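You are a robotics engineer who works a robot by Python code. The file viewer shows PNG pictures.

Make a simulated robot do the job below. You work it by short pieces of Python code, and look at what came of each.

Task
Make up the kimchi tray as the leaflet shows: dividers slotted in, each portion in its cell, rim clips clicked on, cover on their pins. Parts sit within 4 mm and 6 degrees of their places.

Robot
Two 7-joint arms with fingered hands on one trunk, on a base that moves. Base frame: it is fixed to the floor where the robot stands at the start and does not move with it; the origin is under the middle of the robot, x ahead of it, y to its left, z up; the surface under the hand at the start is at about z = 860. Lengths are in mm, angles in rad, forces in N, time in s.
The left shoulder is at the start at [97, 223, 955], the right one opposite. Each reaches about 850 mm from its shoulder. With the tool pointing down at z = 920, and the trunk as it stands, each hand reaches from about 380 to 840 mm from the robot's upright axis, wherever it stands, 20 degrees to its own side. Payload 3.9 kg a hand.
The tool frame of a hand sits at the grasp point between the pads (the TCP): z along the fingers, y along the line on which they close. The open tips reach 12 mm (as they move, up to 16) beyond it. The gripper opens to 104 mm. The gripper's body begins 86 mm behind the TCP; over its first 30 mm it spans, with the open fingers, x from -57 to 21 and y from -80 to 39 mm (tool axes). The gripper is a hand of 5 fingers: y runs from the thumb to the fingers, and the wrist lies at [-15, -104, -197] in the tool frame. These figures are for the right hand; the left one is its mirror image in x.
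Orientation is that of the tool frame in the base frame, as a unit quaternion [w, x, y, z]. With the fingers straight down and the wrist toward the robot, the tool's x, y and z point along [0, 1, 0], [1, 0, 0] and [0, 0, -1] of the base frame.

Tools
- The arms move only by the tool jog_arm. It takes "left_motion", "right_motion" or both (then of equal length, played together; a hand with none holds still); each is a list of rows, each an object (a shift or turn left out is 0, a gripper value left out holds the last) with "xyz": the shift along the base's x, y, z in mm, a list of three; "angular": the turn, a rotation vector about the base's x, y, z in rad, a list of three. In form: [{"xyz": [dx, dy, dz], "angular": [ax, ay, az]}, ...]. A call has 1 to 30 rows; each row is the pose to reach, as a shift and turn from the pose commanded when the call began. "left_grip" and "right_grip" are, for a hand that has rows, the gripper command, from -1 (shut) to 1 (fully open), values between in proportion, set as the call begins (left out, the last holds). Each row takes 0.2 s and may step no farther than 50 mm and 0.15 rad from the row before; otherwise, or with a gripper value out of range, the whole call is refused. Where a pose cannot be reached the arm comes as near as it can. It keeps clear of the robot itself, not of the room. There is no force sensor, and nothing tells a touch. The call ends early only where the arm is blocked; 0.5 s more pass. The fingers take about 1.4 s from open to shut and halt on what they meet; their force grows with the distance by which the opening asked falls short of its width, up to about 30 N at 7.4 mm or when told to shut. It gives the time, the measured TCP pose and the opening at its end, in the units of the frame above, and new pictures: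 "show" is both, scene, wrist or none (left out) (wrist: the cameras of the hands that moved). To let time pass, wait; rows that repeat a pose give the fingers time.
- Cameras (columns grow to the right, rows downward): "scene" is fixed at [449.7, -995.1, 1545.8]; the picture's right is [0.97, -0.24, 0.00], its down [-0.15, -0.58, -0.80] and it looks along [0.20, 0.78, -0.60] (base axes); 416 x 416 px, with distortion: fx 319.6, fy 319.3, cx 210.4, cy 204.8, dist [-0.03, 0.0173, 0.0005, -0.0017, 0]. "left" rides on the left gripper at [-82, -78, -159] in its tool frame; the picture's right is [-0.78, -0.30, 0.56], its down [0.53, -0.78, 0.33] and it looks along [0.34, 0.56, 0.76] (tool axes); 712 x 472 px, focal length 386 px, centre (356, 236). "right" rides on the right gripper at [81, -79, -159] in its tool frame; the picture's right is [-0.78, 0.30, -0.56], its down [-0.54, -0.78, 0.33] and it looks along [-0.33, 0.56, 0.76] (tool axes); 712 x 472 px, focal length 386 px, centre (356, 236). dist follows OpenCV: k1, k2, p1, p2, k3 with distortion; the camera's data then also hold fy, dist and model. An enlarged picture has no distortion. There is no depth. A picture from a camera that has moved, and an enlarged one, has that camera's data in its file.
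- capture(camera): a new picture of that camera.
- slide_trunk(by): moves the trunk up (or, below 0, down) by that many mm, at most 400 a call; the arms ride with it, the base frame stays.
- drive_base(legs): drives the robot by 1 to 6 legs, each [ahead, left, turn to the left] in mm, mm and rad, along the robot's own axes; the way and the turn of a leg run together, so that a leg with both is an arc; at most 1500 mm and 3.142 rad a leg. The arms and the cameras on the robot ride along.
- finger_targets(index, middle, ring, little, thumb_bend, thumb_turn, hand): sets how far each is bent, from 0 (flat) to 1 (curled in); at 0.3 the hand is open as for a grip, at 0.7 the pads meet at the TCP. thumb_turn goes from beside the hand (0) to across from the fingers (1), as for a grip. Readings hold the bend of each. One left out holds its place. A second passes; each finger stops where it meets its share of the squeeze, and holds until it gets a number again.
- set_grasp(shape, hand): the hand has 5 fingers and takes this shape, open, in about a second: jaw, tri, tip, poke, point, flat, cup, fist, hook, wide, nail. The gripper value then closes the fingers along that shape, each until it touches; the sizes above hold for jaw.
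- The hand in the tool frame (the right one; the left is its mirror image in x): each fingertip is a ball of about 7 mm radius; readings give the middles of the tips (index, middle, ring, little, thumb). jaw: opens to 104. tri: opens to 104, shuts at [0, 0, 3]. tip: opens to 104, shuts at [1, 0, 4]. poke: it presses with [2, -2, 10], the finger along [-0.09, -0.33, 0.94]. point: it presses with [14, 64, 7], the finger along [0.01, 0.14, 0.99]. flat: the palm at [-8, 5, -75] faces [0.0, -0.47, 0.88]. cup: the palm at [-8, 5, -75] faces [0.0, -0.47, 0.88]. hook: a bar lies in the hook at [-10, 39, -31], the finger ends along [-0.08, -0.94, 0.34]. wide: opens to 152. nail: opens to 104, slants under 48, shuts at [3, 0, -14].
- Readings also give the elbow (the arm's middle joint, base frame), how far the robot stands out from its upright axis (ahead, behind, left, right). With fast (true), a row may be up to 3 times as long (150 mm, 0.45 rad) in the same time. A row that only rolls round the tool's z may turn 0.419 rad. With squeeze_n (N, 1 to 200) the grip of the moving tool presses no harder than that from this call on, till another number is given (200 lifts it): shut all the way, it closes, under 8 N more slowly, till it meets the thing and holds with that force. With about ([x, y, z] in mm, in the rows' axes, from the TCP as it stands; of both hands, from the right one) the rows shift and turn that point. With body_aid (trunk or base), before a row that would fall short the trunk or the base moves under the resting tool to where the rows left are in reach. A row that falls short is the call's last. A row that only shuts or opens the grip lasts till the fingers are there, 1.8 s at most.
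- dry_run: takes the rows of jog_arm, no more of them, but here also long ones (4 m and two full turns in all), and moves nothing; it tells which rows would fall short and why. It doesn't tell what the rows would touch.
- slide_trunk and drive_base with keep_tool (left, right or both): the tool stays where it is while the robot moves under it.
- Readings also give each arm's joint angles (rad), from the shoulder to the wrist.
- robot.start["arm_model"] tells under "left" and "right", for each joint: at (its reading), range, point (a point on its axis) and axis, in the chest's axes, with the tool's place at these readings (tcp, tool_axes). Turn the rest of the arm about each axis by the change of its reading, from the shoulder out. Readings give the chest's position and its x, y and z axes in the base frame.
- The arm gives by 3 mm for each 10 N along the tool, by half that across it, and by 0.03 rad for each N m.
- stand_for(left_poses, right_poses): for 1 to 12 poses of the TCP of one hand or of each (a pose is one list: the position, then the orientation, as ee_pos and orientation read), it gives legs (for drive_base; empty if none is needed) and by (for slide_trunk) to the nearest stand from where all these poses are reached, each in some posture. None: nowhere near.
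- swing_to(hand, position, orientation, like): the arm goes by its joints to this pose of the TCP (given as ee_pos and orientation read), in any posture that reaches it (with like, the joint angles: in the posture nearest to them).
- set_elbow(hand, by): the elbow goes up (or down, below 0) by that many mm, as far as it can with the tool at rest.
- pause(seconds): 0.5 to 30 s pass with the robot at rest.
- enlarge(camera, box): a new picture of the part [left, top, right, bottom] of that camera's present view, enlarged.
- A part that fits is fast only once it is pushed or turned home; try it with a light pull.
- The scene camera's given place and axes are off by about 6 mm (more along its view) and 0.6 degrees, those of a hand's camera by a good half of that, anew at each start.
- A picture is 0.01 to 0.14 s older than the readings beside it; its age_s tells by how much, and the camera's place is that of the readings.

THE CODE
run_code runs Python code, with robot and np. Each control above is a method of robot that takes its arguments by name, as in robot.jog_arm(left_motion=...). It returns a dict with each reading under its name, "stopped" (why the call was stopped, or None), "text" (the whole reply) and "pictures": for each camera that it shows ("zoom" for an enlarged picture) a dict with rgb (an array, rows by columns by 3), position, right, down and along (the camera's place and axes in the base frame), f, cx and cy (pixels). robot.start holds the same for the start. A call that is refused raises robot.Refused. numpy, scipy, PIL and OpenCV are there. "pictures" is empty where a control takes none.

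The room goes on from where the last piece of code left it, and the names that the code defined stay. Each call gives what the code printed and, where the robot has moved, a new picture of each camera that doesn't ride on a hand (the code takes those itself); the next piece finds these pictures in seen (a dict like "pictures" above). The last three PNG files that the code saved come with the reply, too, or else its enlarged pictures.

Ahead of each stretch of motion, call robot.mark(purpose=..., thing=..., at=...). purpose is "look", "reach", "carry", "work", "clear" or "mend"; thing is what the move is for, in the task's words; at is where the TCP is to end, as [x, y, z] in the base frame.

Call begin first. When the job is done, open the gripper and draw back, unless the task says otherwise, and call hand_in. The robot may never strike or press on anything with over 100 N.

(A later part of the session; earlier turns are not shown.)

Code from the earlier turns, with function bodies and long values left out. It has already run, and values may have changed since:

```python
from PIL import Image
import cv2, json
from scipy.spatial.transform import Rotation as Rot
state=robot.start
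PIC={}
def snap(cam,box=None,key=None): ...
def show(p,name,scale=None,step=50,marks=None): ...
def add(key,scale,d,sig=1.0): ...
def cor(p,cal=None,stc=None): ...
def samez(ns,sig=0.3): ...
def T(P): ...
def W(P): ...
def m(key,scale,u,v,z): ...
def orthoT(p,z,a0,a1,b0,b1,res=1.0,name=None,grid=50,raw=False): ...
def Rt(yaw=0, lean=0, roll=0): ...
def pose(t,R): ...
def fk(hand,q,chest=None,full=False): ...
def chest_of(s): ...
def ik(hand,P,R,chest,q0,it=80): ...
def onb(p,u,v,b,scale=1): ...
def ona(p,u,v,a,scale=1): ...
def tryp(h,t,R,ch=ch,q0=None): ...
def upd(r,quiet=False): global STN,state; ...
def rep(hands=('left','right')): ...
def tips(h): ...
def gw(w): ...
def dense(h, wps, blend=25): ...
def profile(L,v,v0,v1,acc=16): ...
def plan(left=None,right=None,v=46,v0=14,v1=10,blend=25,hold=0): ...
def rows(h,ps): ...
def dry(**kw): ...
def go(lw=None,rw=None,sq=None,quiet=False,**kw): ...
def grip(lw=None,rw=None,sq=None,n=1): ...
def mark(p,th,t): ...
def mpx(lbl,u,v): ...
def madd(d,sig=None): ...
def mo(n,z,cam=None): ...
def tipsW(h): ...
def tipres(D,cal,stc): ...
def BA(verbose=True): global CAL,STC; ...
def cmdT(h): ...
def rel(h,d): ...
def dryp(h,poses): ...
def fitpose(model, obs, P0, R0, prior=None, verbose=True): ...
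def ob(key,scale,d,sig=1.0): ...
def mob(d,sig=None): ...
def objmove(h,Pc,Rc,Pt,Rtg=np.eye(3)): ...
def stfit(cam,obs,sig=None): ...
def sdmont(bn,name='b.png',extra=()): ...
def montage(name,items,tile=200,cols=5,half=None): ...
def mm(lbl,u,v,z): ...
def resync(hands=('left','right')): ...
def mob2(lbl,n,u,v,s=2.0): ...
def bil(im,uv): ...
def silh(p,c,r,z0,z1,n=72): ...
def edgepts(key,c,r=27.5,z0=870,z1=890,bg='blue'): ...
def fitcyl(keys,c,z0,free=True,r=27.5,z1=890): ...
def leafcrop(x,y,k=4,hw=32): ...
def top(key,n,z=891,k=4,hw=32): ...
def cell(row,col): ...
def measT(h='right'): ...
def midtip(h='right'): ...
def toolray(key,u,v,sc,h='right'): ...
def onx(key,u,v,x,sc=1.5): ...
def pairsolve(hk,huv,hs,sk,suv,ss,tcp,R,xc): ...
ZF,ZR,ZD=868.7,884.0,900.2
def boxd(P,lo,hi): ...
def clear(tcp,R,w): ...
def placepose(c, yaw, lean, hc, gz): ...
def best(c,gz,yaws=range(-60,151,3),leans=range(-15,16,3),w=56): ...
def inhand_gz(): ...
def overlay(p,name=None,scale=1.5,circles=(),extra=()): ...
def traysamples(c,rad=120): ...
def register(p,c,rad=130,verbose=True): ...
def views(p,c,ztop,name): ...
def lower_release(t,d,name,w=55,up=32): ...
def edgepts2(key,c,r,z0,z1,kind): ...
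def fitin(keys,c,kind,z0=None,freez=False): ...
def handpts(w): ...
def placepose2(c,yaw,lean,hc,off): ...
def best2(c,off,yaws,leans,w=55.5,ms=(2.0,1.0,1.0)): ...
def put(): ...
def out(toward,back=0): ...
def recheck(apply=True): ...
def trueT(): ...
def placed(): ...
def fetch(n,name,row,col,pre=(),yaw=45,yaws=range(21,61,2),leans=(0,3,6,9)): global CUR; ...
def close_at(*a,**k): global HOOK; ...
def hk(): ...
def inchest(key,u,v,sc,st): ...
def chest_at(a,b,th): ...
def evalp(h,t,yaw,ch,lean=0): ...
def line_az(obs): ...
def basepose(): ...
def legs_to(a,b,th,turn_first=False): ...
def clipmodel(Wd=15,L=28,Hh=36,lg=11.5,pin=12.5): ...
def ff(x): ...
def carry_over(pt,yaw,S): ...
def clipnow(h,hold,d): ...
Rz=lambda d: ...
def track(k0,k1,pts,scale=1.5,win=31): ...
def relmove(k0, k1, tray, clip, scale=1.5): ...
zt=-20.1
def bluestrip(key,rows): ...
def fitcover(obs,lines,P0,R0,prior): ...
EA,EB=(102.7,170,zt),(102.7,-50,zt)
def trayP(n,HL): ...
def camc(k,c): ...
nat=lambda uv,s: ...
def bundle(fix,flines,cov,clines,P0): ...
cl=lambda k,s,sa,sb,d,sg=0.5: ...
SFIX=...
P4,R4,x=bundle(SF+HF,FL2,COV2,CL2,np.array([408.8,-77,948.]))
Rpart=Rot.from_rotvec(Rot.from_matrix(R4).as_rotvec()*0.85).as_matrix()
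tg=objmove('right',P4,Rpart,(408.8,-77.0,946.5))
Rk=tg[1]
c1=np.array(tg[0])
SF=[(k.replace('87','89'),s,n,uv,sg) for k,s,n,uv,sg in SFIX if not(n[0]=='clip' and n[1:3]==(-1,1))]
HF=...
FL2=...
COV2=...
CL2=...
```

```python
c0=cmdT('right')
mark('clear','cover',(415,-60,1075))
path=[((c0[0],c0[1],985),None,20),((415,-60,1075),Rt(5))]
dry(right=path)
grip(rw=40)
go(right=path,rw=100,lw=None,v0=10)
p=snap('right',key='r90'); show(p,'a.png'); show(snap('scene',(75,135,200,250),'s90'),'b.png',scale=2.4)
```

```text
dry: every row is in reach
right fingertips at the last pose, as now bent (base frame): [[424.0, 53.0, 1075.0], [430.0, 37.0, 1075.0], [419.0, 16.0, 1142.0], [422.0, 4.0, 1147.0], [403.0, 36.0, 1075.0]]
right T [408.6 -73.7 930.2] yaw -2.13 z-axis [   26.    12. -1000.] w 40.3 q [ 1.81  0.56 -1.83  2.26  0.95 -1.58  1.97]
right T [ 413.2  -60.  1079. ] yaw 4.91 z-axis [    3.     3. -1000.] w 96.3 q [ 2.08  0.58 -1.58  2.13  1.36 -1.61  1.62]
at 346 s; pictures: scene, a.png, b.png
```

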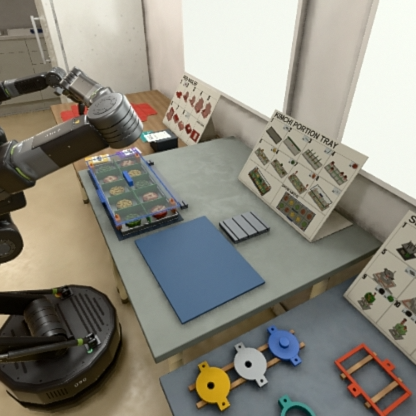

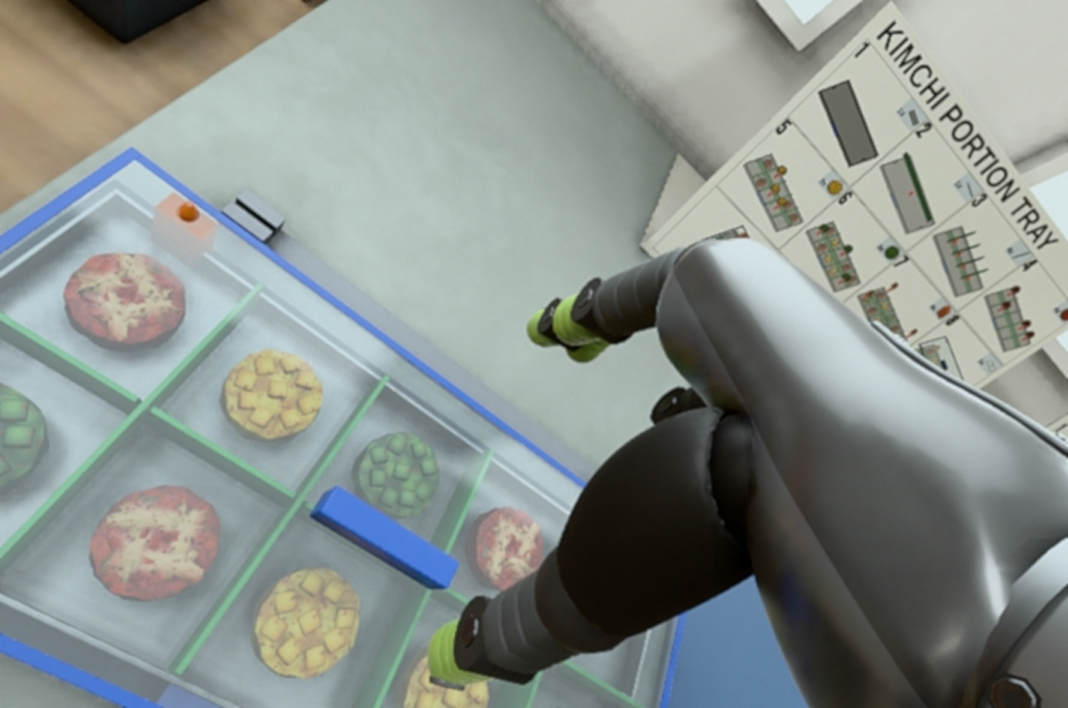

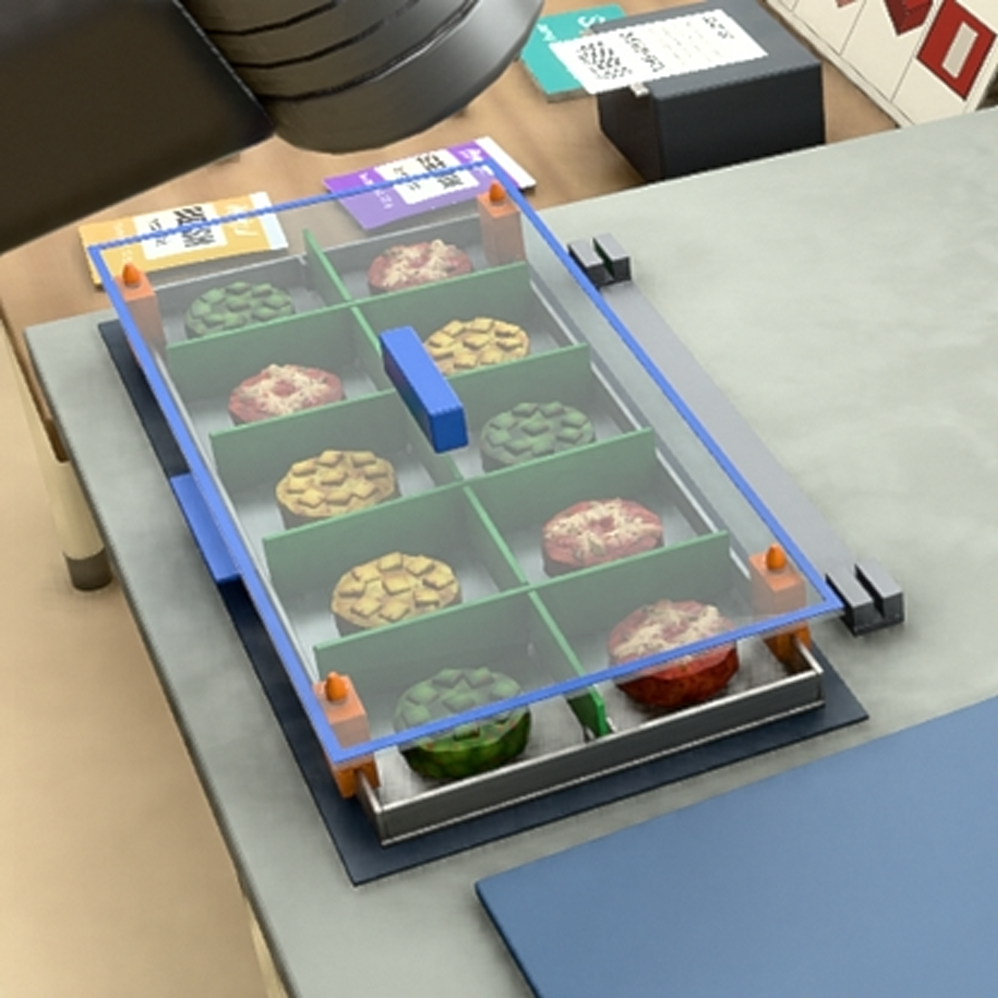

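```python
mark('clear','cover',measT('left'))
grip(lw=100)
show(snap('scene',(80,140,150,200),'s91'),'a.png',scale=2.4)
s0=robot.start['pictures']['scene']['rgb']; s1=snap('scene')['rgb']
Image.fromarray(cv2.resize(np.hstack([s0,s1]),None,fx=1.8,fy=1.8,interpolation=cv2.INTER_CUBIC)).save('b.png')
show(snap('right',(60,90,200,190),'r91'),'c.png')
print(measT('left'),measT('right'))
```

```text
left T [385.1 343.6 987.1] yaw -18.35 z-axis [   -5.     2. -1000.] w 97.7 q [ 1.26  1.33 -1.    1.96  1.5  -1.15  0.11]
[385.13 343.58 987.1 ] [ 412.71  -60.3  1077.6 ]
at 349 s; pictures: scene, a.png, b.png, c.png
```

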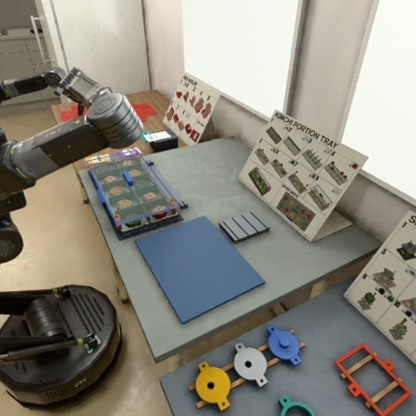

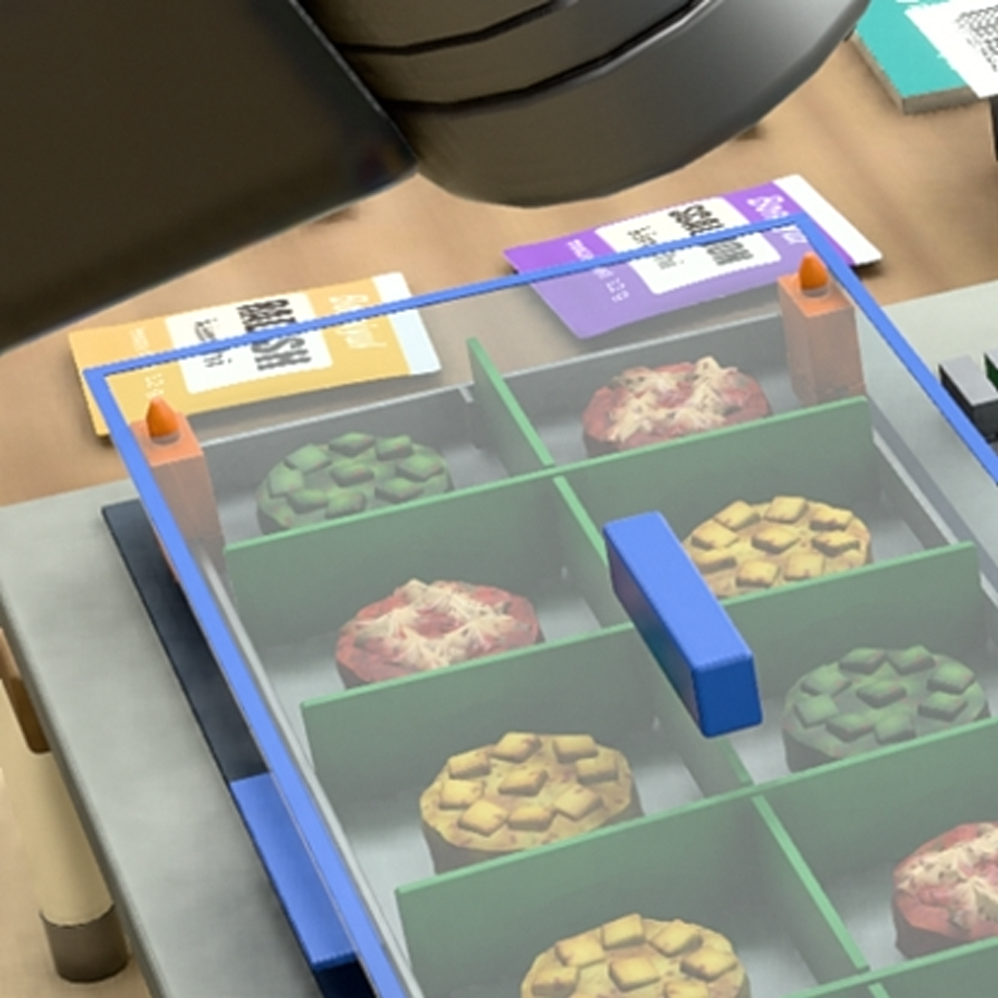

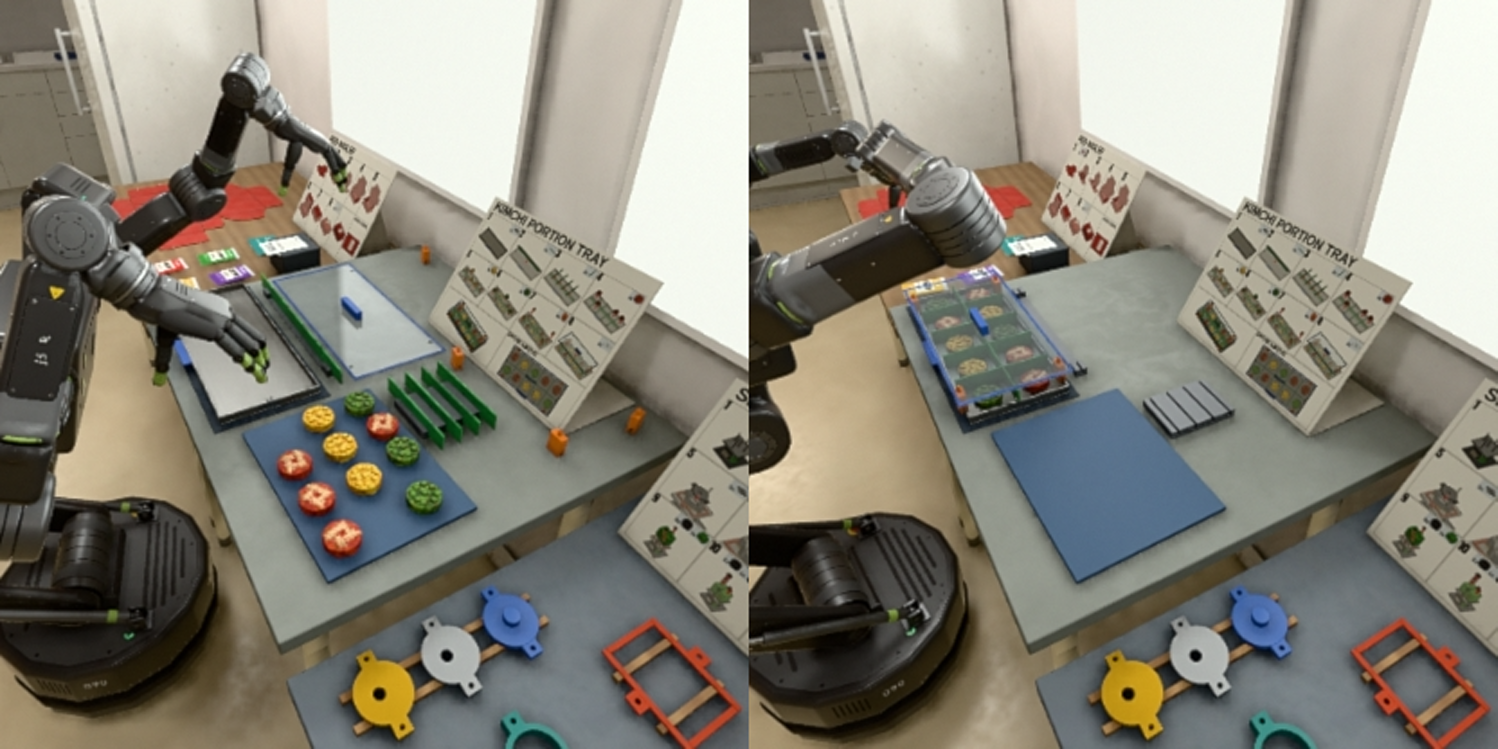

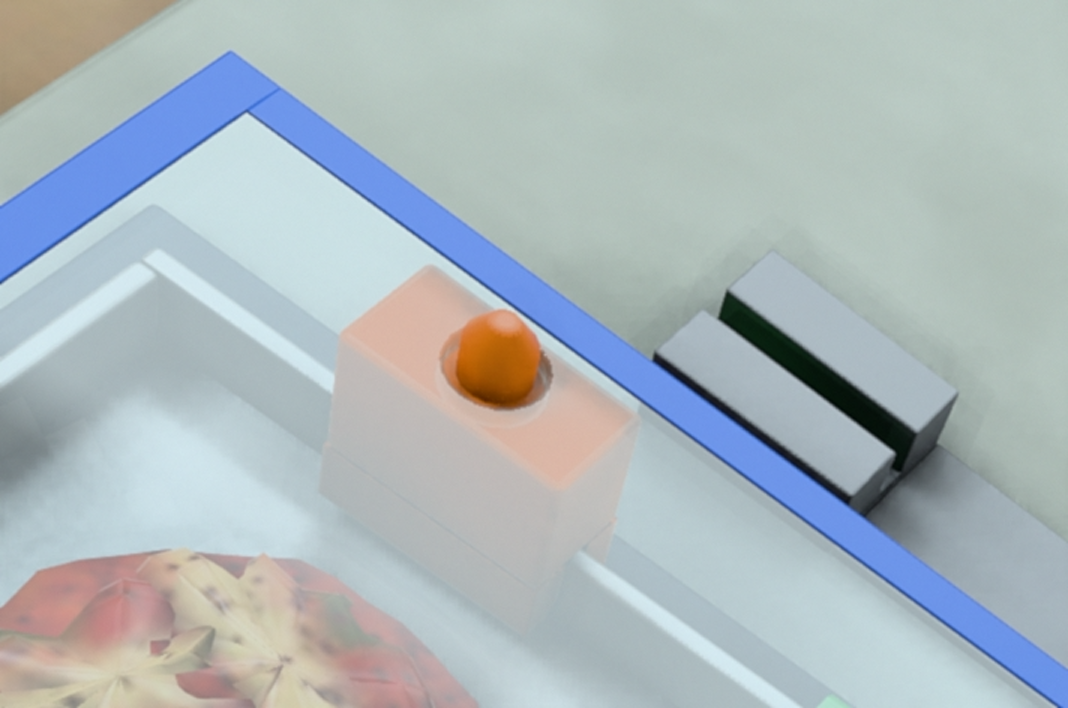

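Request:
hand_in()

```text
Handed in.
```

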